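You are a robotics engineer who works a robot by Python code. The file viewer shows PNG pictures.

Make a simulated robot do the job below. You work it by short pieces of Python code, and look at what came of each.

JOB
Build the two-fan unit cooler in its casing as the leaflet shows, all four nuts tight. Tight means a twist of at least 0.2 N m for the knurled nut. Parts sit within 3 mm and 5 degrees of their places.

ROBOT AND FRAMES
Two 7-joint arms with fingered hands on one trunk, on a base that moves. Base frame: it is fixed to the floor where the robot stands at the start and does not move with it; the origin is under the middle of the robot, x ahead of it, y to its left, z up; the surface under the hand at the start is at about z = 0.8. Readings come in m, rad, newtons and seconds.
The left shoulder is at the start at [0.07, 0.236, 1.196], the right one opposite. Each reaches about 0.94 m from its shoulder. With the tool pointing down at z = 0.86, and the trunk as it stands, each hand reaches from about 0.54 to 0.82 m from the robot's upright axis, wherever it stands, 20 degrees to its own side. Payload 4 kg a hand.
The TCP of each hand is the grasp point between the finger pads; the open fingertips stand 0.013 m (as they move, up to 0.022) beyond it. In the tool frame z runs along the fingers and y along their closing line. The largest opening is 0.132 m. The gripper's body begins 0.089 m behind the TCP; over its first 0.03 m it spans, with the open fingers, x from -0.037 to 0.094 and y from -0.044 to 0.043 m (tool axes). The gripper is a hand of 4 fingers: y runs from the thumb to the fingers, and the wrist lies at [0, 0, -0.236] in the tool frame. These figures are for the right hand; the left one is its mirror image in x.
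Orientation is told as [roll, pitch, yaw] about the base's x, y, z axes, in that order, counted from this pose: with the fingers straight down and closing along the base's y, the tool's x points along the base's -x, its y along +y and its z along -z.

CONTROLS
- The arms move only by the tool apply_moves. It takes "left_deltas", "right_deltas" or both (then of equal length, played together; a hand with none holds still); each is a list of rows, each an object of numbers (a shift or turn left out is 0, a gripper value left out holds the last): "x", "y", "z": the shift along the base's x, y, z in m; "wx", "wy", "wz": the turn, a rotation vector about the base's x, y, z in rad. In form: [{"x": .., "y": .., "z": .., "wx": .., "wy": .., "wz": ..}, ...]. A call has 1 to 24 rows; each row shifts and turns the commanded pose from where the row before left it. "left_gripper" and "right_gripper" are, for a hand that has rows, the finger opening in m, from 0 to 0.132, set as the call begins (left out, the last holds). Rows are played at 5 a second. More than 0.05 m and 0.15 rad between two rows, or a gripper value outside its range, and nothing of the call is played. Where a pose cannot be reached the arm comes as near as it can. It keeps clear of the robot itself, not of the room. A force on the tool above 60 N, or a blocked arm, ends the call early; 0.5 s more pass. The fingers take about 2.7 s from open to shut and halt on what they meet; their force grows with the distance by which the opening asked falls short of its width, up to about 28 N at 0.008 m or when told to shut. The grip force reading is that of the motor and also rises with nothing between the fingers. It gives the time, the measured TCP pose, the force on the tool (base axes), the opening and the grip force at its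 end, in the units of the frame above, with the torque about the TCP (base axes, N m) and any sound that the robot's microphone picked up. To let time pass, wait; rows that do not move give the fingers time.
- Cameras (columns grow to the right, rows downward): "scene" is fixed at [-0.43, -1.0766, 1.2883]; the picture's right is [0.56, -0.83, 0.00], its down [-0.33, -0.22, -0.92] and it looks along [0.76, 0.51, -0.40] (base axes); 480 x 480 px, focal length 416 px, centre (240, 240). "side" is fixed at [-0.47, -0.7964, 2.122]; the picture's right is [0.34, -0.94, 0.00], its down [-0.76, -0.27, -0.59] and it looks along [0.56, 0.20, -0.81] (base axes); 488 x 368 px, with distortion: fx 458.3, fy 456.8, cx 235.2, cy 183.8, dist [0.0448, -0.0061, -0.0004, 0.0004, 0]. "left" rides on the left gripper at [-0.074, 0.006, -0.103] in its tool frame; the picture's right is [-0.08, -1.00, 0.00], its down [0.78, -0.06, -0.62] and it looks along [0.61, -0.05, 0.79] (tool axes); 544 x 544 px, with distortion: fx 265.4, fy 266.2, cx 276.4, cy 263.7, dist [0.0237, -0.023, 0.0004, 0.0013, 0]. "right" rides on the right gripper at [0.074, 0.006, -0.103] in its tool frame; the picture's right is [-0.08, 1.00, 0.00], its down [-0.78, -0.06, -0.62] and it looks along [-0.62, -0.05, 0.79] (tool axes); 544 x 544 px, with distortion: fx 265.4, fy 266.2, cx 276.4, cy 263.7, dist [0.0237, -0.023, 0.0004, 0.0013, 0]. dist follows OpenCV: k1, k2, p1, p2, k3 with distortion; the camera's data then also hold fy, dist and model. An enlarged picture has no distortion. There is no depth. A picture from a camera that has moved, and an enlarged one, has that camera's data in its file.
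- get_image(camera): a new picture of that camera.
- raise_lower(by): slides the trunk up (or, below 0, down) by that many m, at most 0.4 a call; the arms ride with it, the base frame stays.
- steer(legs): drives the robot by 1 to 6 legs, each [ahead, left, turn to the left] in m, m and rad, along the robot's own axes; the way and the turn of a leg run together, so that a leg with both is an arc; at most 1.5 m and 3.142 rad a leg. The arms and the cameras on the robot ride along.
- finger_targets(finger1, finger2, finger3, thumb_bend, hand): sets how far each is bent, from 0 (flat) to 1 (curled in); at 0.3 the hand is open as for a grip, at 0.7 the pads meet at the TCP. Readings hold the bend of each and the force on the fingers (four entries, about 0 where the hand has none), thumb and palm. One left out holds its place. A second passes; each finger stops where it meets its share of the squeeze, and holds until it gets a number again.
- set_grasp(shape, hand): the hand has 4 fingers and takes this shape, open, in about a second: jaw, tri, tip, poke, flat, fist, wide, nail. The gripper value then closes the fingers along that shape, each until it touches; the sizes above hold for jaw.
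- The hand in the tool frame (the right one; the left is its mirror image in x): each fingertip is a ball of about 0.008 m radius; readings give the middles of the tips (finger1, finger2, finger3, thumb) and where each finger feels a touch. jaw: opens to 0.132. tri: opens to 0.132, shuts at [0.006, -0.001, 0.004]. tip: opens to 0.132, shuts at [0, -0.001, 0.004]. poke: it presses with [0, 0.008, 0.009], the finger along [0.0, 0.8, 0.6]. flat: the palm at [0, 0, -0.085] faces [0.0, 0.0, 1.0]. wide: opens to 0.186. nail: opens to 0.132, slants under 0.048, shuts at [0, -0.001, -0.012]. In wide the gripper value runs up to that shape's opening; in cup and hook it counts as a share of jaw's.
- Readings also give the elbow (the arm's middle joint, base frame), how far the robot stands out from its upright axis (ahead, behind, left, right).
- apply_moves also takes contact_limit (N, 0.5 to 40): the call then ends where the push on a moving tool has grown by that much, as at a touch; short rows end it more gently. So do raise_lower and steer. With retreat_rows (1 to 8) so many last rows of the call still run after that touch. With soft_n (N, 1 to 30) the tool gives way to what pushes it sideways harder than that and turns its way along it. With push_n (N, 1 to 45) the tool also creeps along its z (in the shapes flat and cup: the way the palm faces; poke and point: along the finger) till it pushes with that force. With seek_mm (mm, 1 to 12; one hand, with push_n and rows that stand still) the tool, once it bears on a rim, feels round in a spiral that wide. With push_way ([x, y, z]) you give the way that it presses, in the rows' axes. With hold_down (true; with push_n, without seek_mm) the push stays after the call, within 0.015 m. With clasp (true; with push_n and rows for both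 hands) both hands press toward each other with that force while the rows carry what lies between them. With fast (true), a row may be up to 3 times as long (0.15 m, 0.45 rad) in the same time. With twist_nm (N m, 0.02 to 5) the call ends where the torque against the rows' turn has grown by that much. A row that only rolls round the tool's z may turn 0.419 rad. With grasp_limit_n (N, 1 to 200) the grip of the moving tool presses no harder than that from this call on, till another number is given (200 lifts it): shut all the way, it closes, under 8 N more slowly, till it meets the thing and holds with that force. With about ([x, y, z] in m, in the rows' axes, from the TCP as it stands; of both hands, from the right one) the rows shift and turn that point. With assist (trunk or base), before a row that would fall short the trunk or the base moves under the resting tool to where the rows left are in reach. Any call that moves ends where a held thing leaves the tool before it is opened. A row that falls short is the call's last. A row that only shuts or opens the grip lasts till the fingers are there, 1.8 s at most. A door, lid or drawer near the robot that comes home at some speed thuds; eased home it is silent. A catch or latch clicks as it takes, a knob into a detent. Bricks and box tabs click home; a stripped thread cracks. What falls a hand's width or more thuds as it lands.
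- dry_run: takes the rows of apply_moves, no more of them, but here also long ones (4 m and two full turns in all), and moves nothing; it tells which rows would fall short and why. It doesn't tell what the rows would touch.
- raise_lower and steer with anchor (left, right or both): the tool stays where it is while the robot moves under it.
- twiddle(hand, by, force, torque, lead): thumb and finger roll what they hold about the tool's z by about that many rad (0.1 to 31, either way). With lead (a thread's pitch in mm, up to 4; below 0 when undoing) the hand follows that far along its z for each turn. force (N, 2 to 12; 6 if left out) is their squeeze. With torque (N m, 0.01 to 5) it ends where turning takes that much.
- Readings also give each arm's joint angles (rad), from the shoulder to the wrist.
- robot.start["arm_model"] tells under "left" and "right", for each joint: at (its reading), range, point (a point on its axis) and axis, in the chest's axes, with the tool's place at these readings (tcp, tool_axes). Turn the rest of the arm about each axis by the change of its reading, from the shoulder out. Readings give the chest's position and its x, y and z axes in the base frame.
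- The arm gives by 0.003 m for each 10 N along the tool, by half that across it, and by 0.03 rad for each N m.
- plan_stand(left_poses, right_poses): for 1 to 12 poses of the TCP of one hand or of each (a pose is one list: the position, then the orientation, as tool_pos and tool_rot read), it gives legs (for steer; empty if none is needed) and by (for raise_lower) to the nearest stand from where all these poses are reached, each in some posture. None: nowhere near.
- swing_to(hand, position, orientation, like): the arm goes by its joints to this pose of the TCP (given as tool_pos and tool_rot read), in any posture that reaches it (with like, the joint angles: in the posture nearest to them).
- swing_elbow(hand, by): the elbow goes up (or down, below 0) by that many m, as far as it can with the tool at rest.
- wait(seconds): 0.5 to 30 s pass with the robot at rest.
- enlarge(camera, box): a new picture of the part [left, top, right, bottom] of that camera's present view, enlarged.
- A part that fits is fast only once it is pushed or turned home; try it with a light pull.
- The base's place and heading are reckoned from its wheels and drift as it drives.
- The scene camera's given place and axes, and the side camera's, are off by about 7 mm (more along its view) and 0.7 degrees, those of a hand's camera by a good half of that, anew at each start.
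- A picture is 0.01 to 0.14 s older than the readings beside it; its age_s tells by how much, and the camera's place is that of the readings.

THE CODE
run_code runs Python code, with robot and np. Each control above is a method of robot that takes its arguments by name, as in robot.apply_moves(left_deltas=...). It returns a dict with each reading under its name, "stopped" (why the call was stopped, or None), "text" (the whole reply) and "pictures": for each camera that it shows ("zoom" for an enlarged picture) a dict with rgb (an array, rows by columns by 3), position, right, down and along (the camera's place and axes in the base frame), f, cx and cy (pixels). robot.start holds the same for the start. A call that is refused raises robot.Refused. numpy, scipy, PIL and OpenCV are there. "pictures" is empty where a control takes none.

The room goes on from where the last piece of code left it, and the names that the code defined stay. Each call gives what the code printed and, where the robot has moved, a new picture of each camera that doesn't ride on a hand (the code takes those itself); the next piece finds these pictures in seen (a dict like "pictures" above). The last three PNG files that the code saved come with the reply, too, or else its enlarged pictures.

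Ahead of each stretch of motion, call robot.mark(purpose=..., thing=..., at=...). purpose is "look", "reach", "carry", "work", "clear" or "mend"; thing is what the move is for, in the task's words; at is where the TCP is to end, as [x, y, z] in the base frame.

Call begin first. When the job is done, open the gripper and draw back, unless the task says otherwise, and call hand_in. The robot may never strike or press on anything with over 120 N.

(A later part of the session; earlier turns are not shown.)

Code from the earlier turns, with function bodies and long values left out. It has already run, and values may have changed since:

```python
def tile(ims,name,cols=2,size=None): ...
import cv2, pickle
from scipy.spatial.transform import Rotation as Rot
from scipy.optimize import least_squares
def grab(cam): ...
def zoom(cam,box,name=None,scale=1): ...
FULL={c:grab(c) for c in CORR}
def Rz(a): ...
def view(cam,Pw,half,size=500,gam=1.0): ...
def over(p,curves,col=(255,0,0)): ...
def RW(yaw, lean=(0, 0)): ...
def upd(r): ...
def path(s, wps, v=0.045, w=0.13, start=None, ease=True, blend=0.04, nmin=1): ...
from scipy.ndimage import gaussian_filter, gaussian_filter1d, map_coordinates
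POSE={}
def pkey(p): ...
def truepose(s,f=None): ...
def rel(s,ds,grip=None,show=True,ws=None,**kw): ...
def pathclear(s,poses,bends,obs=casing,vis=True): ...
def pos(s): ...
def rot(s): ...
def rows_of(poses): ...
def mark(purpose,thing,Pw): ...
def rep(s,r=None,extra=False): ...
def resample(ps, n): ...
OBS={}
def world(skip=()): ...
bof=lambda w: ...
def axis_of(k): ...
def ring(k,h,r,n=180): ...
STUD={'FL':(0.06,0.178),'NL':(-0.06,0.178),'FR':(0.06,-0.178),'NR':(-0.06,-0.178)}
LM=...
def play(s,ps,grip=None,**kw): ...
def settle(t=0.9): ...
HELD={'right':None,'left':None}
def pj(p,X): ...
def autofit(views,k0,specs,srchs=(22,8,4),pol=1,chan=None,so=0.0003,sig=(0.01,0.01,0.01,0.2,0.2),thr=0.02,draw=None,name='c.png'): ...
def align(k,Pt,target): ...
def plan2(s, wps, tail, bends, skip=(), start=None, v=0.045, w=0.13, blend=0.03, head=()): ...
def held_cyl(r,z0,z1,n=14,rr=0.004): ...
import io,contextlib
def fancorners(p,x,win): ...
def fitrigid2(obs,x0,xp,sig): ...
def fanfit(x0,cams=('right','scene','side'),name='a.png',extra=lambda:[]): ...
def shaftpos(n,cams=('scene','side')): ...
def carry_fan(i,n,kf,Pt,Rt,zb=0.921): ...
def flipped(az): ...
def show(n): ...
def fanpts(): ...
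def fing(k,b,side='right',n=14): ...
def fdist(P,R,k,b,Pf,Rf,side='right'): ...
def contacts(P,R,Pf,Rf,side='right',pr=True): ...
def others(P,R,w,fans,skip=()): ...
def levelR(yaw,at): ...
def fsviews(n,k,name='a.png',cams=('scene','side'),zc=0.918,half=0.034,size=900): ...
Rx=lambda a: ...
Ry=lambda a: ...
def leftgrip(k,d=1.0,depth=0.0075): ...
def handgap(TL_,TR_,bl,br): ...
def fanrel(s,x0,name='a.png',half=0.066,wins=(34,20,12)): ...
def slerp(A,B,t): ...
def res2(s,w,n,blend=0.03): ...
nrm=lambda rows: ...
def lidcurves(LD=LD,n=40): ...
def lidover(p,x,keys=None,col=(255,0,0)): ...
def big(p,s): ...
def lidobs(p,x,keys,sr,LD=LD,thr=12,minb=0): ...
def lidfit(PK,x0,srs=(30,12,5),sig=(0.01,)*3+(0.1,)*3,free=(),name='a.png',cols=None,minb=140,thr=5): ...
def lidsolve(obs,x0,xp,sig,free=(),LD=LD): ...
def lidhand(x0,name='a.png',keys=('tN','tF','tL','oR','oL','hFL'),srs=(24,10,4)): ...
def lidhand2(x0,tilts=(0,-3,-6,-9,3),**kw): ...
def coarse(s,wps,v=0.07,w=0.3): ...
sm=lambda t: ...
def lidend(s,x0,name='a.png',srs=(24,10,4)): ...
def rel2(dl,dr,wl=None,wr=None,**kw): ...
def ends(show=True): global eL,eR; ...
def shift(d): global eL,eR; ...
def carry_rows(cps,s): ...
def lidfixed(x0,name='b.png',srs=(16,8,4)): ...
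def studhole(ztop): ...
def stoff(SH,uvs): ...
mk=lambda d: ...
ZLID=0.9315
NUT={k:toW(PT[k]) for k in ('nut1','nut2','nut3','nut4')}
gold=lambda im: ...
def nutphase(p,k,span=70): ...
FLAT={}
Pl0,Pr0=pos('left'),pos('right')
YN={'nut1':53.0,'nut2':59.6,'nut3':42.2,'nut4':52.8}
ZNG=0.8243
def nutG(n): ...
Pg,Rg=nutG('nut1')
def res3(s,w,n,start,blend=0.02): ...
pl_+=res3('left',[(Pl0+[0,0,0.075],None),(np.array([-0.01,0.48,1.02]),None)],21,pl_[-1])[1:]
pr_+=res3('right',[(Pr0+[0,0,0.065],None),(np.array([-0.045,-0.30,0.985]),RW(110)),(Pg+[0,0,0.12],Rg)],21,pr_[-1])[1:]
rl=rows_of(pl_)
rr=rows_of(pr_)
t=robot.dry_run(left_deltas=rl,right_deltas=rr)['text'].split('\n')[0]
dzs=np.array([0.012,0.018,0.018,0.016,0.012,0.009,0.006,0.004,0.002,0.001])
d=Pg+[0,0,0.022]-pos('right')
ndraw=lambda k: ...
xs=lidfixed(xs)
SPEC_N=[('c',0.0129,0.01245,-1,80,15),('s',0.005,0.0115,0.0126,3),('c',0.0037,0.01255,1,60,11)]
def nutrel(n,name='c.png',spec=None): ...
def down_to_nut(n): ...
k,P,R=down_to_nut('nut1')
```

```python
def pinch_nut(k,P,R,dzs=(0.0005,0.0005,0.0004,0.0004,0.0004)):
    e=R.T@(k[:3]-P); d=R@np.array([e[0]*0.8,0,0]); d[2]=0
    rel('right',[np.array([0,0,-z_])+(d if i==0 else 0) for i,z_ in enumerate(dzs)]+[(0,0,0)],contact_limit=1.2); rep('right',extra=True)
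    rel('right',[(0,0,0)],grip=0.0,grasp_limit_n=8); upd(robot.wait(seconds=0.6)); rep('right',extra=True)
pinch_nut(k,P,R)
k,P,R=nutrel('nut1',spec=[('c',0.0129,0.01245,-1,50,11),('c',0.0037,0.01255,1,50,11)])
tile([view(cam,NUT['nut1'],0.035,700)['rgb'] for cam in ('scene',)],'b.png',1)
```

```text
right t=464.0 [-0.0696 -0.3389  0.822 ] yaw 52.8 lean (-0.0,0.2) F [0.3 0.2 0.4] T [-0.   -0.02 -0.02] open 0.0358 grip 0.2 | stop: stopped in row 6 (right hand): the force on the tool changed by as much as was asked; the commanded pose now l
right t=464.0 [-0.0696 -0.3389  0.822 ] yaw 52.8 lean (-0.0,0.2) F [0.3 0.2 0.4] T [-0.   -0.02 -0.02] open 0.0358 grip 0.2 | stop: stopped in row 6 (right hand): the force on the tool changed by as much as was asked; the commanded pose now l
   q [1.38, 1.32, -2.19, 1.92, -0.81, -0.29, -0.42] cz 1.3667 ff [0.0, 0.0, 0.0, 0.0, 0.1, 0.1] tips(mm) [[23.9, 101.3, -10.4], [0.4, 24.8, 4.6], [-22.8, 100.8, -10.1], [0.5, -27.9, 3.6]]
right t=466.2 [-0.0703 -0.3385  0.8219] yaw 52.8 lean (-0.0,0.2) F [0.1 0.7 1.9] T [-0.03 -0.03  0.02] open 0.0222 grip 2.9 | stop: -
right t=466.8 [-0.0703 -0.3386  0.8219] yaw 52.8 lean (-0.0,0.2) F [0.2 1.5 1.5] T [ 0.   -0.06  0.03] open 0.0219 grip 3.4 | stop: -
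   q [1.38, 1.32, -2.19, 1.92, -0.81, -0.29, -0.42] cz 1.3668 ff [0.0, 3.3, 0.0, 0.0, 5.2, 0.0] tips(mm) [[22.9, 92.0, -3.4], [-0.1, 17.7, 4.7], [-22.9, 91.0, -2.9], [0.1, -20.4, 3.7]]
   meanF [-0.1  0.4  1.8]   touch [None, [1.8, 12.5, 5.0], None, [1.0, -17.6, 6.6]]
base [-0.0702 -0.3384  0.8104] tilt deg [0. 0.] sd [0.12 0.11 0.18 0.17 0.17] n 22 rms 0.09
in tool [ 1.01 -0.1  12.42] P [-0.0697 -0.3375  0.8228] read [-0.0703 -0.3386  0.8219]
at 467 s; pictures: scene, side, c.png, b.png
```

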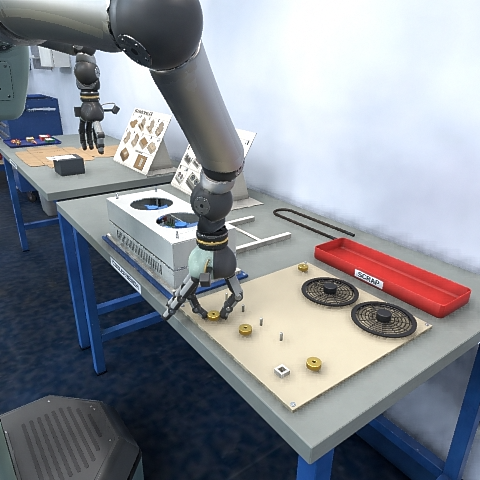

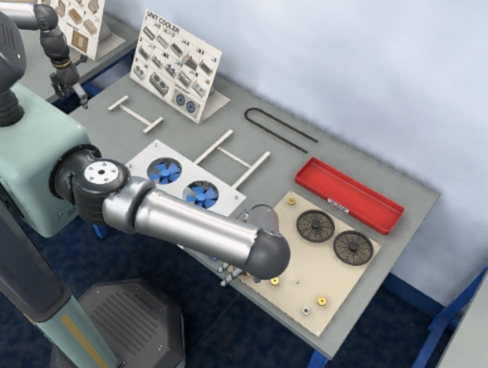

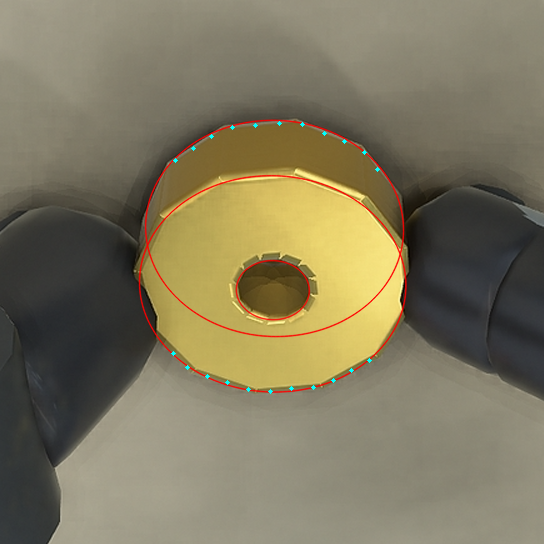

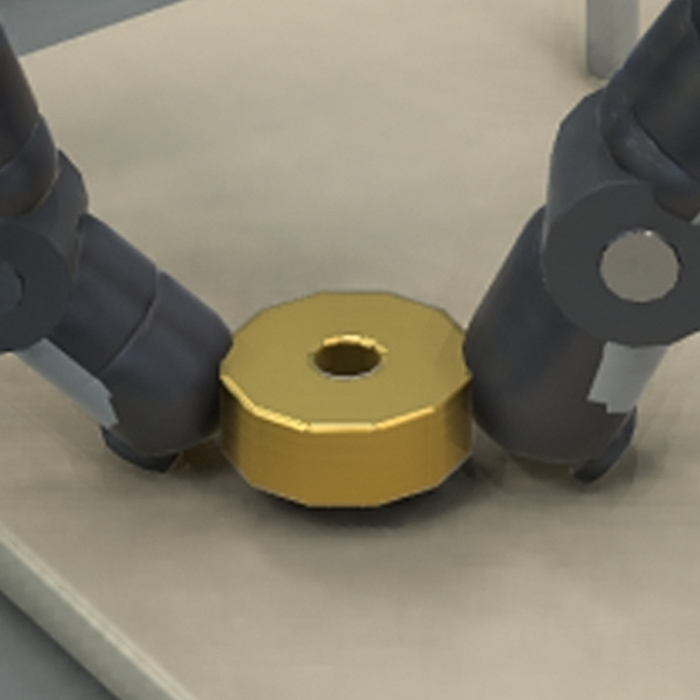

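```python
upd(robot.wait(seconds=1.0)); rep('right',extra=True)
mark('carry','nut 1',[-0.06,-0.178,0.955])
rel('right',[(0,0,0.002),(0,0,0.004),(0,0,0.006),(0,0,0.005),(0,0,0.003)]); settle(); rep('right',extra=True)
SPEC_H=[('c',0.0129,0.01245,-1,50,11),('c',0.0037,0.01255,1,50,11)]
SPEC_F=[('c',0.0129,0.01245,-1,55,11),('c',0.0037,0.01255,1,55,11)]
def nutheld(k0,cams=('right','scene','side'),name='c.png',draw=None,half=0.026,zc=0.008):
    FULL['right']=grab('right'); POSE.pop(pkey(FULL['right']),None); PV=[view(cam,k0[:3]+[0,0,zc],half,600) for cam in cams]
    k=autofit(PV,k0,SPEC_H,srchs=(30,10,4),pol=-1,chan=gold,so=0.0005,sig=(0.004,0.004,0.004,0.1,0.1),draw=draw or ndraw,thr=0.012,name=name)
    P,R=truepose('right'); print('in tool',np.round(R.T@(k[:3]-P)*1000,2),'axis',np.round(np.degrees(R.T@axis_of(k)),1)); return k,P,R
P,R=truepose('right',grab('right'))
k,P,R=nutheld(np.r_[P+R@[0.001,-0.0005,0.0124],0,0],cams=('right','scene'))
```

```text
right t=467.8 [-0.0703 -0.3387  0.8219] yaw 52.8 lean (-0.0,0.2) F [1.  0.7 2. ] T [-0.02 -0.04 -0.02] open 0.0219 grip 3.1 | stop: -
   q [1.38, 1.32, -2.19, 1.92, -0.81, -0.29, -0.42] cz 1.3668 ff [0.0, 3.4, 0.1, 0.0, 5.2, 0.0] tips(mm) [[22.9, 92.0, -3.4], [-0.1, 17.7, 4.7], [-22.9, 91.0, -2.9], [0.1, -20.4, 3.7]]
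   meanF [0.5 0.6 1.6]   touch [None, [2.0, 13.1, 5.0], None, [1.0, -16.8, 6.3]]
right t=469.2 [-0.069  -0.3393  0.8414] yaw 52.8 lean (-0.0,0.2) F [-0.8 -1.  -0.2] T [-0.02  0.    0.01] open 0.0219 grip 3.7 | stop: -
right t=469.2 [-0.069  -0.3393  0.8414] yaw 52.8 lean (-0.0,0.2) F [-0.8 -1.  -0.2] T [-0.02  0.    0.01] open 0.0219 grip 3.7 | stop: -
   q [1.35, 1.37, -2.08, 1.96, -0.89, -0.3, -0.42] cz 1.3671 ff [0.0, 3.2, 0.0, 0.0, 3.3, 0.0] tips(mm) [[22.9, 92.0, -3.4], [-0.1, 17.7, 4.7], [-22.9, 91.0, -2.9], [0.1, -20.4, 3.7]]
   touch [None, [2.4, 12.2, 4.7], None, [2.3, -13.3, 2.4]]
base [-0.0696 -0.3395  0.8295] tilt deg [0.2 1.3] sd [0.48 0.5  0.49 0.54 0.43] n 44 rms 0.08
in tool [ 1.43  0.17 12.48] axis [ -1.2   0.6 -57.3]
at 469 s; pictures: scene, side, c.png
```

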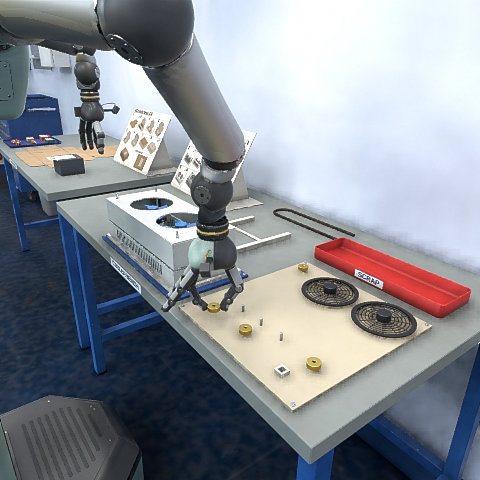

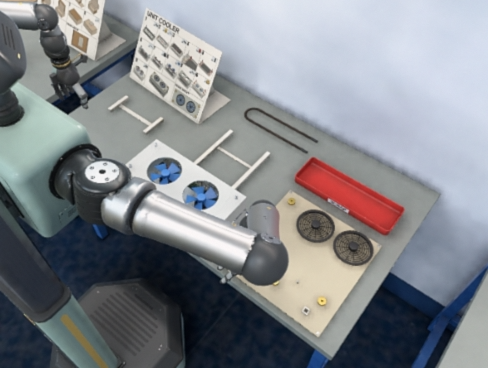

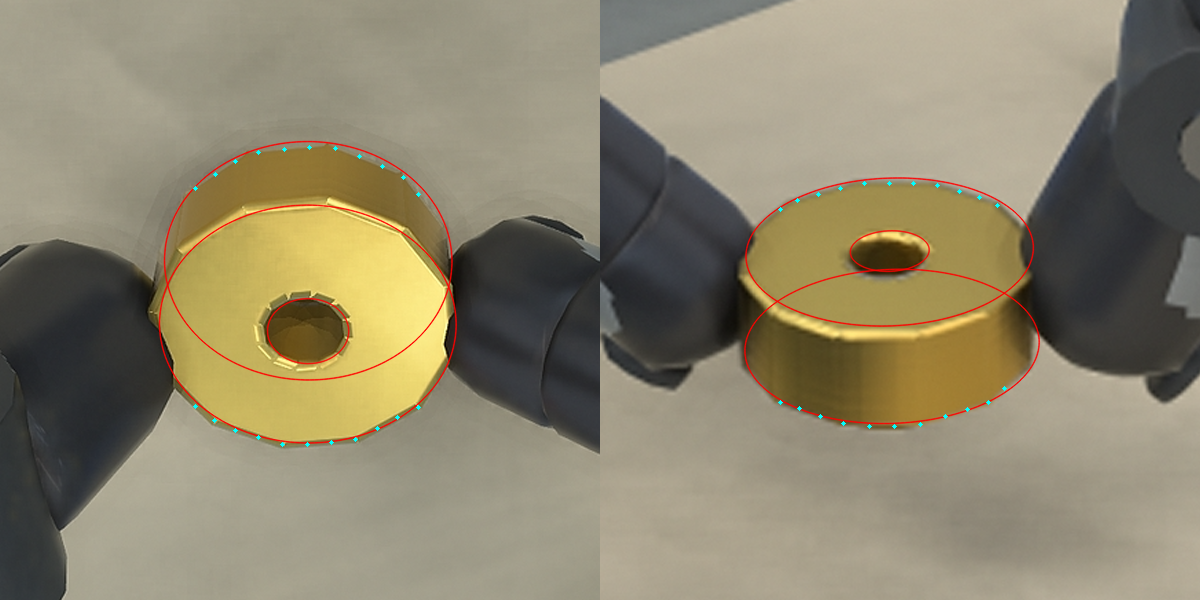

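```python
def carry_nut(n,st,k,P,R,zb=0.960,yaw=None):
    bt=R.T@(k[:3]-P); Rn=R if yaw is None else Rz(np.radians(yaw-YN[n]))@R
    Hh=np.r_[STUD[st],zb]-Rn@bt; tl=[0.009,0.006,0.003,0.001]; top=Hh+[0,0,sum(tl)]
    HELD['right']=held_cyl(0.013,0.0,0.013); OBS.pop(n,None)
    if n in LM: LM.remove(n)
    dxy=top[:2]-P[:2]; u=dxy/np.linalg.norm(dxy); t=max(0.0,(-0.27-P[1])/dxy[1])
    wps=[(np.r_[P[:2]+dxy*t*0.35,0.93],None),(np.r_[P[:2]+dxy*t,0.995],slerp(R,Rn,0.5)),(np.r_[top[:2]-u*0.012,0.999],Rn),(top,Rn)]
    ps,c_,ok=plan2('right',wps,tl,[0.1,bof(0.022),0.1,bof(0.022)],skip=('board','stud'+st),blend=0.02,v=0.042,start=(P,R))
    assert ok and c_>0.006 and len(ps)<=25
    play('right',ps,grasp_limit_n=12); settle(); rep('right',extra=True)
    P2,R2=truepose('right',grab('right')); return np.r_[P2+R2@bt,0,0]
def sdraw(st):
    ks=np.r_[STUD[st],0,0,0]; return lambda k:ndraw(k)+[ring(ks,0.947,0.002),ring(ks,0.946,0.003),ring(ks,ZLID,0.003)]
k0=carry_nut('nut1','NR',k,P,R)
k,P,R=nutheld(k0,cams=('right','scene','side'),draw=sdraw('NR'),half=0.032,zc=-0.005)
```

```text
12 rows; clearance (0.0275, 'lid') [-0.059 -0.177  0.972] every row is in reach
right t=471.9 [-0.061  -0.1774  0.9736] yaw 52.8 lean (0.0,0.2) F [ 0.4 -0.2 -0.5] T [-0.02 -0.01  0.  ] open 0.0208 grip 5.2 | stop: -
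right t=471.9 [-0.061  -0.1774  0.9736] yaw 52.8 lean (0.0,0.2) F [ 0.4 -0.2 -0.5] T [-0.02 -0.01  0.  ] open 0.0208 grip 5.2 | stop: -
   q [1.69, 1.05, -2.04, 2.37, -1.27, -0.22, 0.36] cz 1.3661 ff [0.0, 4.3, 0.0, 0.1, 4.1, 0.0] tips(mm) [[23.5, 78.8, 2.6], [-0.1, 17.7, 4.7], [-23.1, 80.3, 3.0], [0.4, -20.8, 2.3]]
   touch [None, [1.6, 12.2, 5.4], None, [3.4, -13.5, 3.7]]
base [-0.0599 -0.1771  0.9591] tilt deg [-9.6 -1.2] sd [0.45 0.47 0.48 0.93 0.5 ] n 39 rms 0.07
in tool [ 0.13 -0.35 12.25] axis [  6.8   7.  -56.5]
at 472 s; pictures: scene, side, c.png
```

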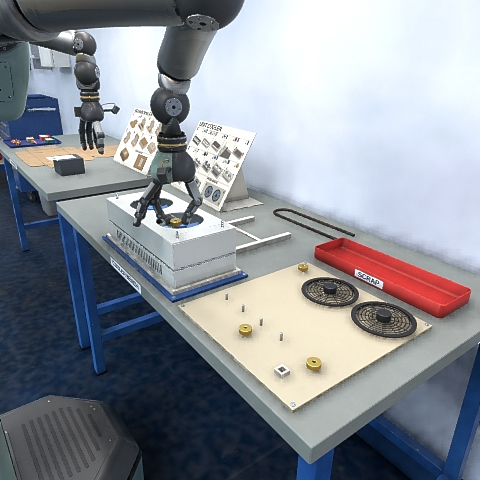

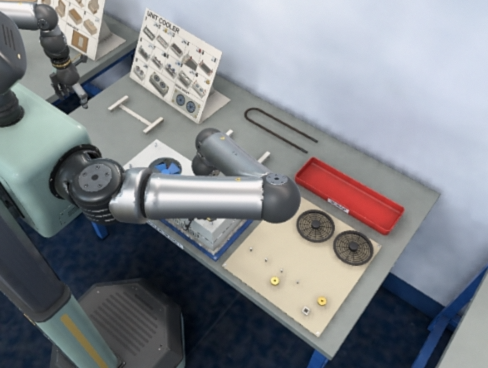

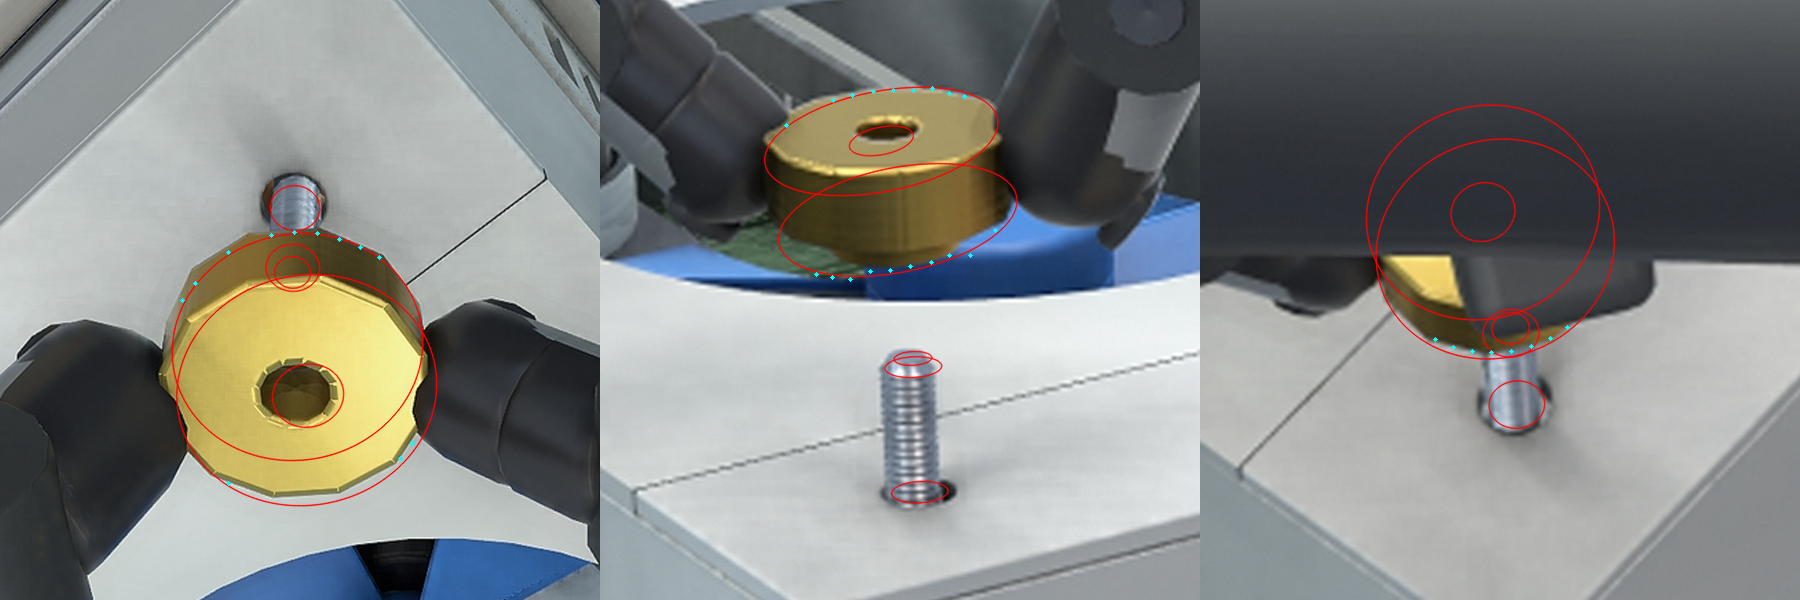

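```python
from scipy.spatial import ConvexHull
from scipy.ndimage import distance_transform_edt, binary_fill_holes, label
def gmask(p,c):
    im=gaussian_filter(np.asarray(p['rgb'],float),(1,1,0)); hsv=cv2.cvtColor((im/255).astype(np.float32),cv2.COLOR_RGB2HSV)
    m=(hsv[...,0]>30)&(hsv[...,0]<64)&(hsv[...,1]>0.36)&(hsv[...,2]>0.12)
    m=cv2.morphologyEx(m.astype(np.uint8),cv2.MORPH_CLOSE,np.ones((5,5))); m=cv2.morphologyEx(m,cv2.MORPH_OPEN,np.ones((5,5)))>0
    lb,n=label(m)
    if n==0: return None
    u=pj(p,c)[0]; yy,xx=np.mgrid[:m.shape[0],:m.shape[1]]; wgt=np.exp(-((xx-u[0])**2+(yy-u[1])**2)/(2*120.**2))
    i=1+np.argmax([wgt[lb==j].sum() for j in range(1,n+1)]); m=binary_fill_holes(lb==i)
    return m,hsv
NM=dict(R=0.01295,h0=0.0036,h1=0.0131,ch=0.0005,rc=0.007)
def nutverts(v):
    a=axis_of(v[:5]); u=np.cross([0,1,0],a); u/=np.linalg.norm(u); w=np.cross(a,u); t=v[5]+np.radians(15+30*np.arange(12)); E=np.outer(np.cos(t),u)+np.outer(np.sin(t),w); R_,ch=NM['R'],NM['ch']
    return np.concatenate([v[:3]+a*h+r*E for h,r in ((NM['h0'],R_-ch),(NM['h0']+ch,R_),(NM['h1']-ch,R_),(NM['h1'],R_-ch))]),np.concatenate([v[:3]+a*h+NM['rc']*E for h in (0,NM['h0'])])
def hulld(U,Q):
    e=ConvexHull(U).equations; return (Q@e[:,:2].T+e[:,2]).max(1)
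def nutfit(v0,cams=('right','scene','side'),st=None,name='c.png',half=0.03,zc=-0.002,sig=(0.004,0.004,0.004,0.15,0.15,0.5),held=True,so=0.0003,grabit=True):
    if 'right' in cams and grabit: FULL['right']=grab('right'); POSE.pop(pkey(FULL['right']),None)
    v0=np.array(v0,float); PV=[view(cam,v0[:3]+[0,0,zc],half,600) for cam in cams]; data=[]
    for p in PV:
        g=gmask(p,v0[:3]+[0,0,0.008])
        if g is None or g[0].sum()<3000: data.append(None); continue
        m,hsv=g; c=max(cv2.findContours(m.astype(np.uint8),cv2.RETR_EXTERNAL,cv2.CHAIN_APPROX_NONE)[0],key=len)[:,0].astype(float)
        tn=np.roll(c,-6,0)-np.roll(c,6,0); tn/=np.linalg.norm(tn,axis=1)[:,None]+1e-9; n=np.c_[-tn[:,1],tn[:,0]]; n*=np.sign((n*(c-c.mean(0))).sum(1).mean())
        o=np.clip(np.round(c+n*8).astype(int),0,599); ho=hsv[o[:,1],o[:,0]]; keep=~((ho[:,2]<0.40)&(ho[:,1]<0.42))&(c.min(1)>3)&(c.max(1)<596); Q=(c+n*0.5)[keep][::4]
        # the bore: the dark patch near the top's middle
        u=pj(p,v0[:3]+axis_of(v0[:5])*NM['h1'])[0]; data.append([Q,None])
    sc=[half*2/600]*len(PV)
    def f(x):
        r=[]; Vb,Vc=nutverts(x[:6])
        for i,(p,dt) in enumerate(zip(PV,data)):
            if dt is None or len(dt[0])<8: continue
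            off=x[6+3*i:9+3*i]; r+=list(np.minimum(hulld(pj(p,Vb+off),dt[0]),hulld(pj(p,Vc+off),dt[0]))*sc[i]/0.0002)
        r=np.array(r); return np.r_[np.sign(r)*np.sqrt(np.log1p(r*r))*0.6,(x[:6]-v0)/np.array(sig),x[6:]/so]
    best=None
    for dph in (0,0.17,-0.17):
        x0=np.r_[v0,np.zeros(3*len(PV))]; x0[5]+=dph; s_=least_squares(f,x0,x_scale=[0.001]*3+[0.05]*3+[0.0003]*(3*len(PV)),diff_step=None)
        if best is None or s_.cost<best.cost: best=s_
    v=best.x[:6]; sd=np.sqrt(np.diag(np.linalg.pinv(best.jac.T@best.jac)))[:6]; ims=[]; Vb,Vc=nutverts(v)
    for p,dt in zip(PV,data):
        cs=[np.r_[Vb[36:],Vb[36:37]],np.r_[Vb[12:24],Vb[12:13]],ring(v[:5],NM['h1'],0.0036),ring(v[:5],0,NM['rc'])]
        if st: ks=np.r_[STUD[st],0,0,0]; cs+=[ring(ks,0.947,0.002),ring(ks,0.946,0.003),ring(ks,ZLID,0.003)]
        im=over(p,cs)
        if dt is not None:
            for q in dt[0]: cv2.circle(im,(int(round(q[0])),int(round(q[1]))),1,(0,255,255),-1)
        ims.append(im)
    tile(ims,name,len(ims)); P,R=truepose('right')
    print('nut base',np.round(v[:3],4),'tilt',np.round(np.degrees(v[3:5]),1),'phase %.1f'%(np.degrees(v[5])%30),'sd',np.round(sd*[1000,1000,1000,57,57,57],2),'| in tool',np.round(R.T@(v[:3]-P)*1000,2),np.round(np.degrees(R.T@axis_of(v[:5])),1)[:2]); return v,P,R
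v,P,R=nutfit(np.r_[k0[:3],0,0,np.radians(23)],cams=('right','scene'),st='NR')
```

```text
nut base [-0.0619 -0.179   0.9604] tilt [0.9 3. ] phase 22.5 sd [0.29 0.35 0.3  0.61 0.41 1.06] | in tool [ 2.88  0.14 11.01] [-2.8  1.2]
at 472 s; pictures: c.png
```

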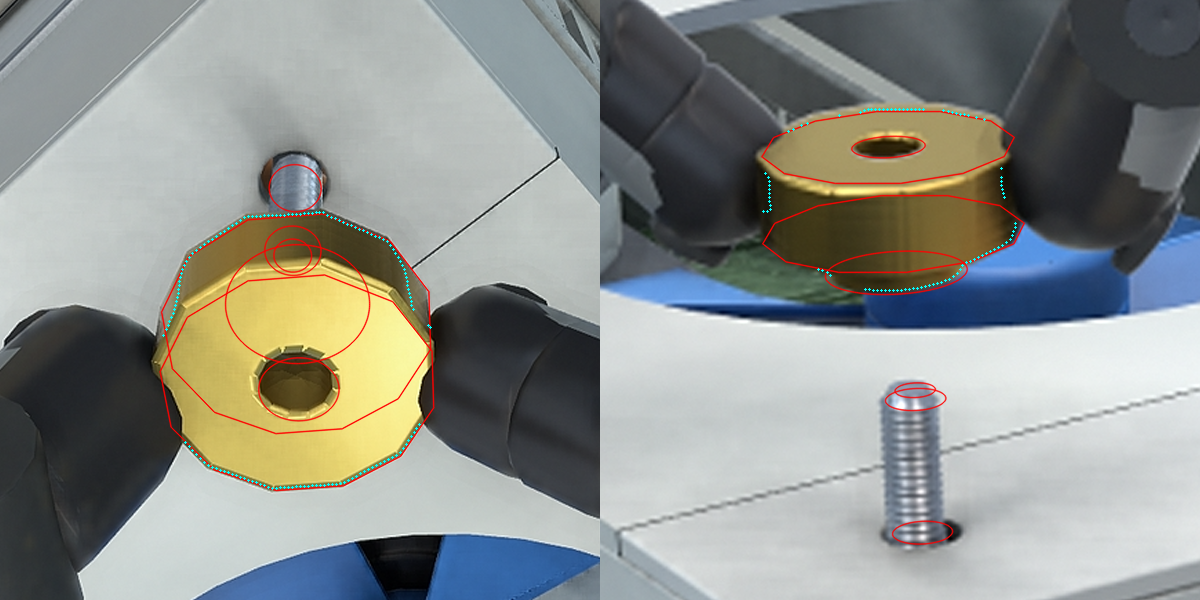

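```python
def borecentre(p,v,sc):
    g=gaussian_filter(np.asarray(p['rgb'],float)[...,:2].mean(-1),1.0); u=pj(p,v[:3]+axis_of(v[:5])*NM['h1'])[0]; yy,xx=np.mgrid[:g.shape[0],:g.shape[1]]
    for it in range(3):
        E=pj(p,ring(v[:5],NM['h1'],0.0075,36)); E=E-E.mean(0)+u; M=np.zeros(g.shape,np.uint8); cv2.fillConvexPoly(M,np.round(E).astype(np.int32),1); M=M>0
        top=np.percentile(g[M],70); dk=np.percentile(g[M],8); m=M&(g<(top+dk)/2); m=cv2.morphologyEx(m.astype(np.uint8),cv2.MORPH_OPEN,np.ones((7,7)))>0; lb,n=label(m)
        if n==0 or dk>0.7*top: return None
        m=lb==1+np.argmax([(lb==j).sum() for j in range(1,n+1)]); H=cv2.convexHull(np.c_[xx[m],yy[m]].astype(np.int32)); mo=cv2.moments(H)
        if mo['m00']<200: return None
        u=np.array([mo['m10'],mo['m01']])/mo['m00']
    return u
def nutdata(p,v0,sc):
    g=gmask(p,v0[:3]+[0,0,0.008])
    if g is None or g[0].sum()<3000: return None
    m,hsv=g; c=max(cv2.findContours(m.astype(np.uint8),cv2.RETR_EXTERNAL,cv2.CHAIN_APPROX_NONE)[0],key=len)[:,0].astype(float)
    tn=np.roll(c,-6,0)-np.roll(c,6,0); tn/=np.linalg.norm(tn,axis=1)[:,None]+1e-9; n=np.c_[-tn[:,1],tn[:,0]]; n*=np.sign((n*(c-c.mean(0))).sum(1).mean())
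    o=np.clip(np.round(c+n*8).astype(int),0,599); ho=hsv[o[:,1],o[:,0]]; keep=~((ho[:,2]<0.40)&((ho[:,1]<0.42)|(ho[:,2]<0.2)))&(c.min(1)>3)&(c.max(1)<596)
    return [(c+n*0.5)[keep][::4],borecentre(p,v0,sc)]
def nutres(p,dt,v,sc,off=0):
    Vb,Vc=nutverts(v); r=(np.minimum(hulld(pj(p,Vb+off),dt[0]),hulld(pj(p,Vc+off),dt[0]))*sc+NM['er'].get(p['cam'],0))/0.0002; r=np.sign(r)*np.sqrt(np.log1p(r*r))*0.5
    if dt[1] is not None: e=(pj(p,v[:3]+off+axis_of(v[:5])*(NM['h1']-0.0005))[0]-dt[1])*sc/0.0001; r=np.r_[r,np.sign(e)*2*np.sqrt(np.log1p(e*e/4))]
    return r
NM['er']={}
# calibration on the resting nuts
CAL=[]
for n in ('nut2','nut3','nut4'):
    v0=np.r_[NUT[n][:2],0.8105,0,0,np.radians(FLAT[n])]
    for cam in ('scene','side'):
        p=view(cam,v0[:3]+[0,0,0.008],0.03,600); dt=nutdata(p,v0,1e-4)
        if dt: CAL.append((p,dt,v0))
def fc(x):
    NM['R'],NM['h0']=x[0],x[1]; return np.concatenate([nutres(p,dt,v0+np.r_[x[2+2*i:4+2*i],0,0,0,0],1e-4) for i,(p,dt,v0) in enumerate(CAL)])
s_=least_squares(fc,np.r_[0.01295,0.0036,np.zeros(2*len(CAL))],x_scale=0.001); print(np.round(s_.x*1000,2),len(CAL),s_.cost); fc(s_.x)
def nutfit(v0,cams=('right','scene'),st=None,name='c.png',half=0.03,zc=-0.002,sig=(0.004,0.004,0.004,0.05,0.05,0.5),so=0.0003):
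    if 'right' in cams: FULL['right']=grab('right'); POSE.pop(pkey(FULL['right']),None)
    v0=np.array(v0,float); PV=[view(cam,v0[:3]+[0,0,zc],half,600) for cam in cams]; sc=half*2/600; data=[nutdata(p,v0,sc) for p in PV]
    def f(x): return np.concatenate([nutres(p,dt,x[:6],sc,x[6+3*i:9+3*i]) for i,(p,dt) in enumerate(zip(PV,data)) if dt is not None and len(dt[0])>8]+[(x[:6]-v0)/np.array(sig),x[6:]/so])
    best=None
    for dph in (0,0.17,-0.17):
        x0=np.r_[v0,np.zeros(3*len(PV))]; x0[5]+=dph; s_=least_squares(f,x0,x_scale=[0.001]*3+[0.05]*3+[0.0003]*(3*len(PV)))
        if best is None or s_.cost<best.cost: best=s_
    v=best.x[:6]; sd=np.sqrt(np.diag(np.linalg.pinv(best.jac.T@best.jac)))[:6]; ims=[]; Vb,Vc=nutverts(v)
    for p,dt in zip(PV,data):
        cs=[np.r_[Vb[36:],Vb[36:37]],np.r_[Vb[12:24],Vb[12:13]],ring(v[:5],NM['h1'],0.0036),ring(v[:5],0,NM['rc'])]
        if st: ks=np.r_[STUD[st],0,0,0]; cs+=[ring(ks,0.947,0.002),ring(ks,0.946,0.003),ring(ks,ZLID,0.003)]
        im=over(p,cs)
        if dt is not None:
            for q in dt[0]: cv2.circle(im,(int(round(q[0])),int(round(q[1]))),1,(0,255,255),-1)
            if dt[1] is not None: cv2.circle(im,tuple(np.round(dt[1]).astype(int)),3,(0,255,255),-1)
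        ims.append(im)
    tile(ims,name,len(ims)); P,R=truepose('right')
    print('nut base',np.round(v[:3],4),'tilt',np.round(np.degrees(v[3:5]),1),'phase %.1f'%(np.degrees(v[5])%30),'sd',np.round(sd*[1000,1000,1000,57,57,57],2),'| in tool',np.round(R.T@(v[:3]-P)*1000,2),np.round(np.degrees(R.T@axis_of(v[:5])),1)[:2]); return v,P,R
v,P,R=nutfit(np.r_[v[:3],0,0,np.radians(23)],st='NR')
```

```text
[12.95  3.7   0.01  0.02  0.29  0.16 -0.01  0.06  0.22  0.1  -0.42 -0.28] 5 40.314005285773455
nut base [-0.062  -0.1792  0.9605] tilt [0.6 2.9] phase 22.0 sd [0.3  0.36 0.31 0.57 0.47 1.32] | in tool [ 3.03  0.09 10.88] [-2.6  1.3]
at 472 s; pictures: c.png
```

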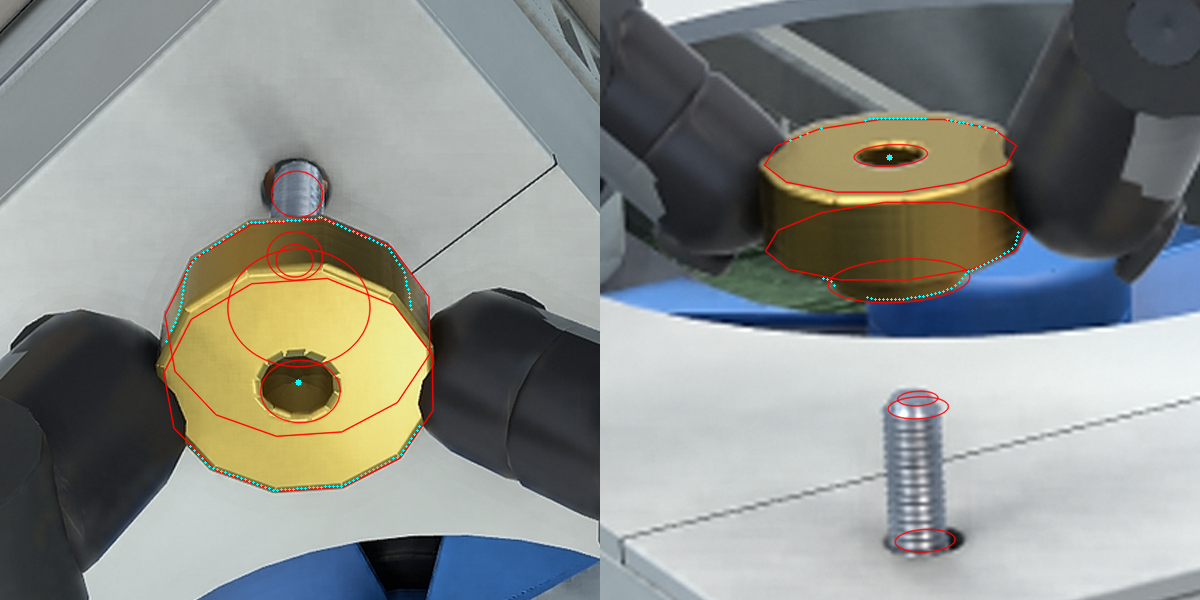

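```python
SAT=[0.2]
def gmask(p,c):
    im=gaussian_filter(np.asarray(p['rgb'],float),(1,1,0)); hsv=cv2.cvtColor((im/255).astype(np.float32),cv2.COLOR_RGB2HSV)
    m=(hsv[...,0]>28)&(hsv[...,0]<68)&(hsv[...,1]>SAT[0])&(hsv[...,2]>0.12)
    m=cv2.morphologyEx(m.astype(np.uint8),cv2.MORPH_CLOSE,np.ones((5,5))); m=cv2.morphologyEx(m,cv2.MORPH_OPEN,np.ones((5,5)))>0
    lb,n=label(m)
    if n==0: return None
    u=pj(p,c)[0]; yy,xx=np.mgrid[:m.shape[0],:m.shape[1]]; wgt=np.exp(-((xx-u[0])**2+(yy-u[1])**2)/(2*120.**2))
    i=1+np.argmax([wgt[lb==j].sum() for j in range(1,n+1)]); m=binary_fill_holes(lb==i)
    return m,hsv
v,P,R=nutfit(np.r_[-0.061,-0.178,0.9605,0,0,np.radians(23)],st='NR')
```

```text
nut base [-0.0618 -0.1791  0.9606] tilt [-0.8  1.4] phase 22.2 sd [0.3  0.35 0.29 0.67 0.51 1.19] | in tool [ 2.86  0.03 10.75] [-0.5  1.6]
at 472 s; pictures: c.png
```

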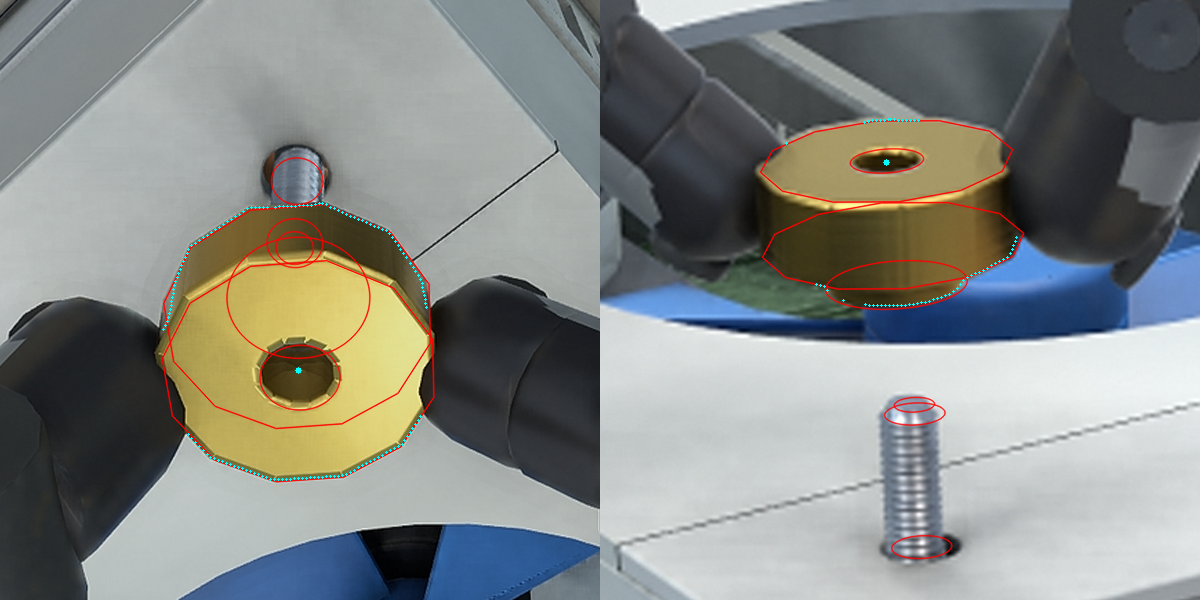

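```python
STUD['NR']=(-0.0602,-0.1778)
def align_nut(v,st,zb=0.9497,g=0.9,tilt=True):
    k=v[:5].copy()
    if not tilt: k[3:]=0
    d,w=align(k,pos('right'),np.r_[STUD[st],zb]); e=np.r_[np.array(STUD[st])-v[:2],0]; d=d-e*(1-g); print(d,np.degrees(w))
    fr=(0.4,0.3,0.2,0.1); rel('right',[d*f for f in fr],ws=[w*f for f in fr]); settle()
    return nutfit(np.r_[STUD[st],zb,v[3:5]*(0 if tilt else 1),v[5]],st=st,zc=0.002)
v,P,R=align_nut(v,'NR')
```

```text
[ 0.0017  0.0008 -0.0109] [1.3927 0.7875 0.    ]
right t=472.9 [-0.0591 -0.1776  0.9624] yaw 52.8 lean (0.8,-1.1) F [-0.2  0.6 -0.7] T [0.   0.02 0.01] open 0.0208 grip 5.7 | stop: -
nut base [-0.0603 -0.1799  0.9502] tilt [0.5 0.3] phase 22.0 sd [0.29 0.35 0.3  0.47 0.48 1.21] | in tool [ 3.28  0.7  10.34] [-1.1  1. ]
at 473 s; pictures: scene, side, c.png
```

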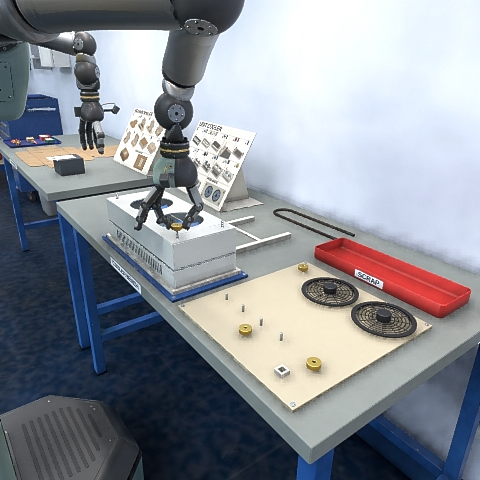

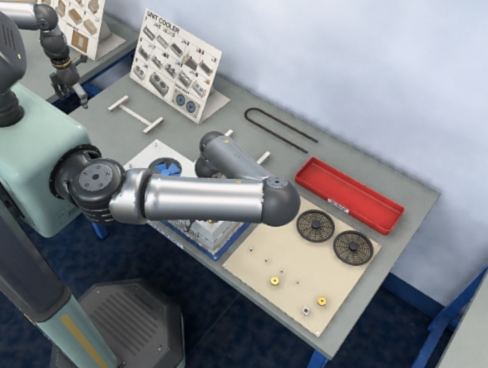

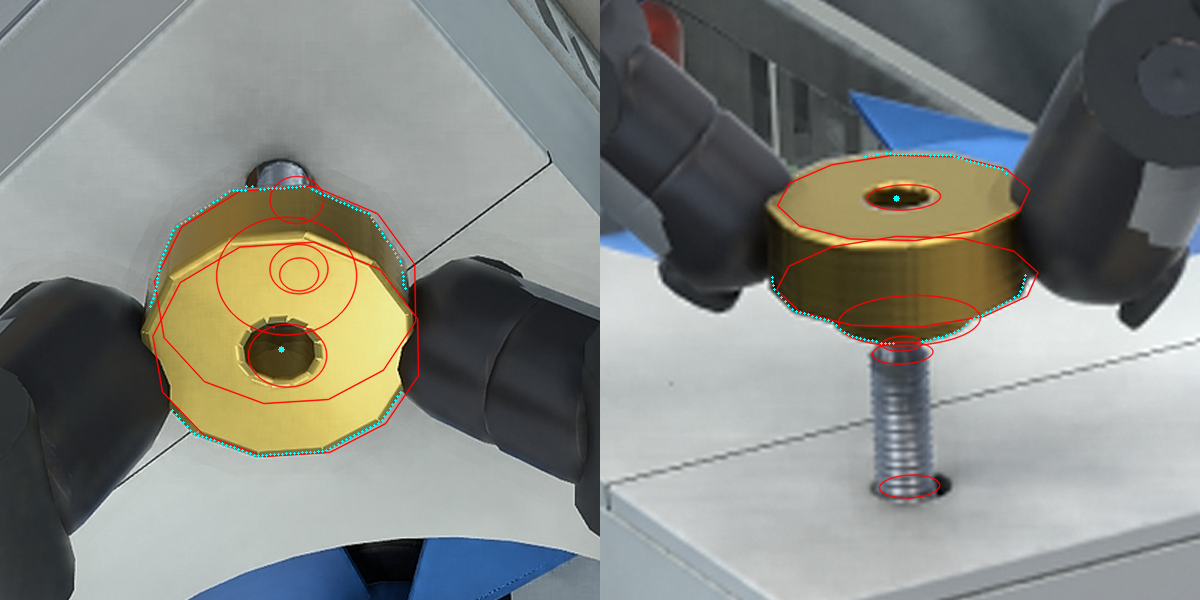

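```python
XL=xs.copy()
def handreg(st,name='b.png',keys=None):
    FULL['right']=grab('right'); POSE.pop(pkey(FULL['right']),None); p=big(zoom('right',[0,0,544,544]),1.75)
    ks=keys or ['tN','tF','tR','tL','oR','oL']; x=XL.copy(); X=np.r_[STUD[st],ZLID] if isinstance(st,str) else np.array(st); Xl=Rot.from_rotvec(XL[3:]).as_matrix().T@(X-XL[:3])
    with contextlib.redirect_stdout(io.StringIO()) as b: x=lidfit([(p,ks)],XL,srs=(16,8,4),sig=(0.003,)*3+(0.004,)*3,name=name,minb=120)
    o=x[:3]+Rot.from_rotvec(x[3:]).as_matrix()@Xl-X; print('hand offset',np.round(o*1000,2),b.getvalue().split('rot')[1].strip()); return o
def nutfit(v0,cams=('right','scene'),st=None,name='c.png',half=0.03,zc=-0.002,sig=(0.004,0.004,0.004,0.05,0.05,0.5),so=0.0002):
    oh=np.zeros(3)
    if 'right' in cams:
        if st: oh=handreg(st)
        else: FULL['right']=grab('right'); POSE.pop(pkey(FULL['right']),None)
    v0=np.array(v0,float); PV=[view(cam,v0[:3]+[0,0,zc],half,600) for cam in cams]; sc=half*2/600; O=[oh if cam=='right' else np.zeros(3) for cam in cams]
    data=[nutdata(p,v0+np.r_[o,0,0,0],sc) for p,o in zip(PV,O)]
    def f(x): return np.concatenate([nutres(p,dt,x[:6],sc,x[6+3*i:9+3*i]+O[i]) for i,(p,dt) in enumerate(zip(PV,data)) if dt is not None and len(dt[0])>8]+[(x[:6]-v0)/np.array(sig),x[6:]/so])
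    best=None
    for dph in (0,0.17,-0.17):
        x0=np.r_[v0,np.zeros(3*len(PV))]; x0[5]+=dph; s_=least_squares(f,x0,x_scale=[0.001]*3+[0.05]*3+[0.0003]*(3*len(PV)))
        if best is None or s_.cost<best.cost: best=s_
    v=best.x[:6]; sd=np.sqrt(np.diag(np.linalg.pinv(best.jac.T@best.jac)))[:6]; ims=[]; Vb,Vc=nutverts(v)
    for p,dt,o in zip(PV,data,O):
        cs=[np.r_[Vb[36:],Vb[36:37]],np.r_[Vb[12:24],Vb[12:13]],ring(v[:5],NM['h1'],0.0036),ring(v[:5],0,NM['rc'])]
        if st: ks=np.r_[STUD[st],0,0,0]; cs+=[ring(ks,0.947,0.002),ring(ks,0.946,0.003),ring(ks,ZLID,0.003)]
        im=over(p,[c+o for c in cs])
        if dt is not None:
            for q in dt[0]: cv2.circle(im,(int(round(q[0])),int(round(q[1]))),1,(0,255,255),-1)
            if dt[1] is not None: cv2.circle(im,tuple(np.round(dt[1]).astype(int)),3,(0,255,255),-1)
        ims.append(im)
    tile(ims,name,len(ims)); P,R=truepose('right'); P=P-oh
    print('nut base',np.round(v[:3],4),'tilt',np.round(np.degrees(v[3:5]),1),'phase %.1f'%(np.degrees(v[5])%30),'sd',np.round(sd*[1000,1000,1000,57,57,57],2),'| in tool',np.round(R.T@(v[:3]-P)*1000,2),np.round(np.degrees(R.T@axis_of(v[:5])),1)[:2]); return v,P,R
v,P,R=nutfit(np.r_[STUD['NR'],0.95,0,0,v[5]],st='NR',zc=0.002)
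```

```text
hand offset [ 0.82 -2.42 -1.53] [-0.04 -0.17  0.11] sd [0.08 0.09 0.08] [0.04 0.07 0.04] n 145 inl 138 med 0.08 {}
nut base [-0.0599 -0.1773  0.9499] tilt [ 0.2 -0.6] phase 23.2 sd [0.23 0.28 0.24 0.54 0.55 1.3 ] | in tool [ 2.4  -0.18 12.16] [-0.3  0.8]
at 473 s; pictures: b.png, c.png
```

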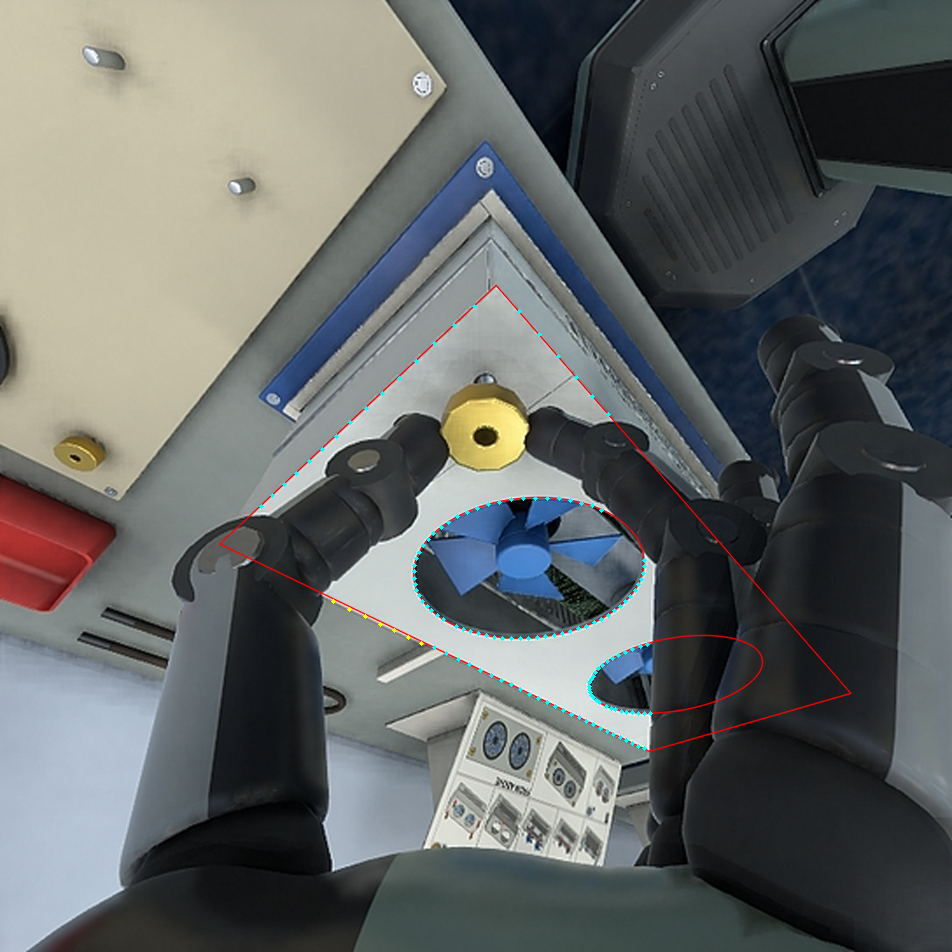

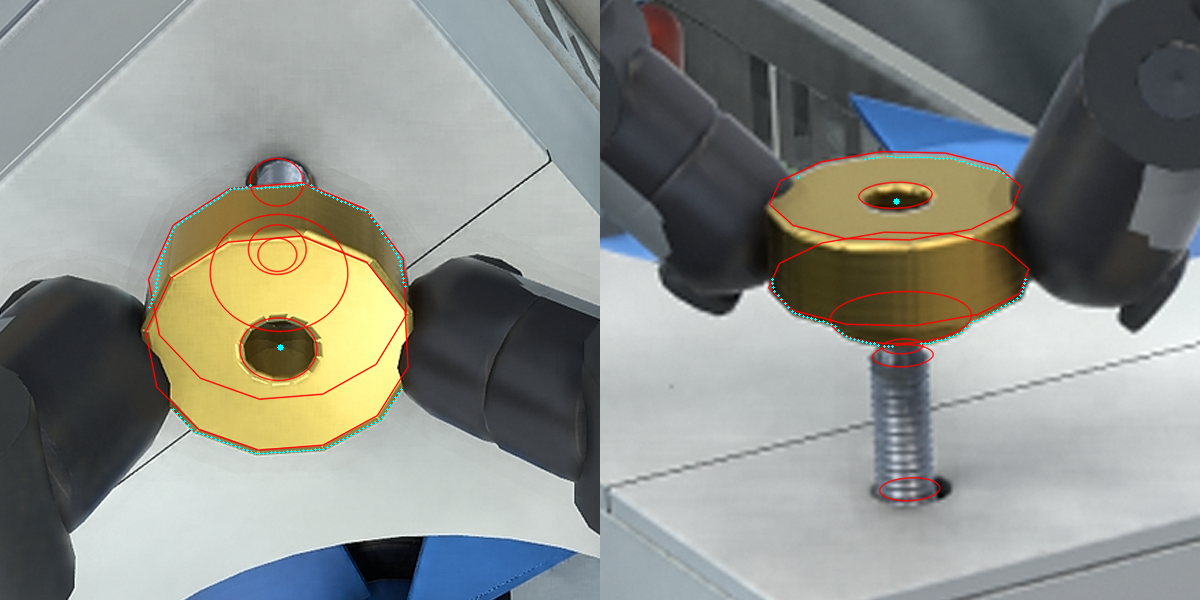

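```python
print(v, SAT)
mark('carry','knurled nut 1 onto its stud',np.r_[STUD['NR'],0.957])
d=np.r_[np.array(STUD['NR'])-v[:2],0]*0.9
r=rel('right',[d+[0,0,-0.0010],(0,0,-0.0010),(0,0,-0.0008),(0,0,-0.0007),(0,0,-0.0006),(0,0,-0.0006),(0,0,-0.0005),(0,0,-0.0005),(0,0,-0.0005),(0,0,-0.0005),(0,0,0),(0,0,0)],contact_limit=1.5)
settle(); rep('right',extra=True)
v,P,R=nutfit(np.r_[STUD['NR'],pos('right')[2]-0.0124,0,0,v[5]],st='NR',zc=0.002)
```

```text
[-0.0599 -0.1773  0.9499  0.0038 -0.0101  0.4057] [0.2]
right t=475.5 [-0.0598 -0.1778  0.9559] yaw 52.8 lean (0.8,-1.1) F [ 0.3  0.5 -0.9] T [ 0.   -0.04  0.01] open 0.0208 grip 5.2 | stop: -
right t=475.5 [-0.0598 -0.1778  0.9559] yaw 52.8 lean (0.8,-1.1) F [ 0.3  0.5 -0.9] T [ 0.   -0.04  0.01] open 0.0208 grip 5.2 | stop: -
   q [1.64, 1.06, -2.05, 2.32, -1.22, -0.24, 0.3] cz 1.3661 ff [0.0, 4.3, 0.0, 0.0, 4.3, 0.0] tips(mm) [[23.5, 78.8, 2.6], [-0.1, 17.7, 4.7], [-23.1, 80.3, 3.0], [0.4, -20.8, 2.3]]
   meanF [-0.3  0.5 -0.6]   touch [None, [2.2, 12.2, 5.4], None, [3.6, -13.0, 4.2]]
hand offset [-0.31 -1.33  0.95] [-0.13 -0.05  0.22] sd [0.08 0.09 0.08] [0.03 0.06 0.04] n 145 inl 145 med 0.08 {}
nut base [-0.0603 -0.1773  0.9432] tilt [-0.  -0.3] phase 22.6 sd [0.22 0.27 0.24 0.5  0.43 1.23] | in tool [ 2.49 -0.25 12.15] [-0.2  1.1]
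at 476 s; pictures: scene, side, b.png, c.png
```

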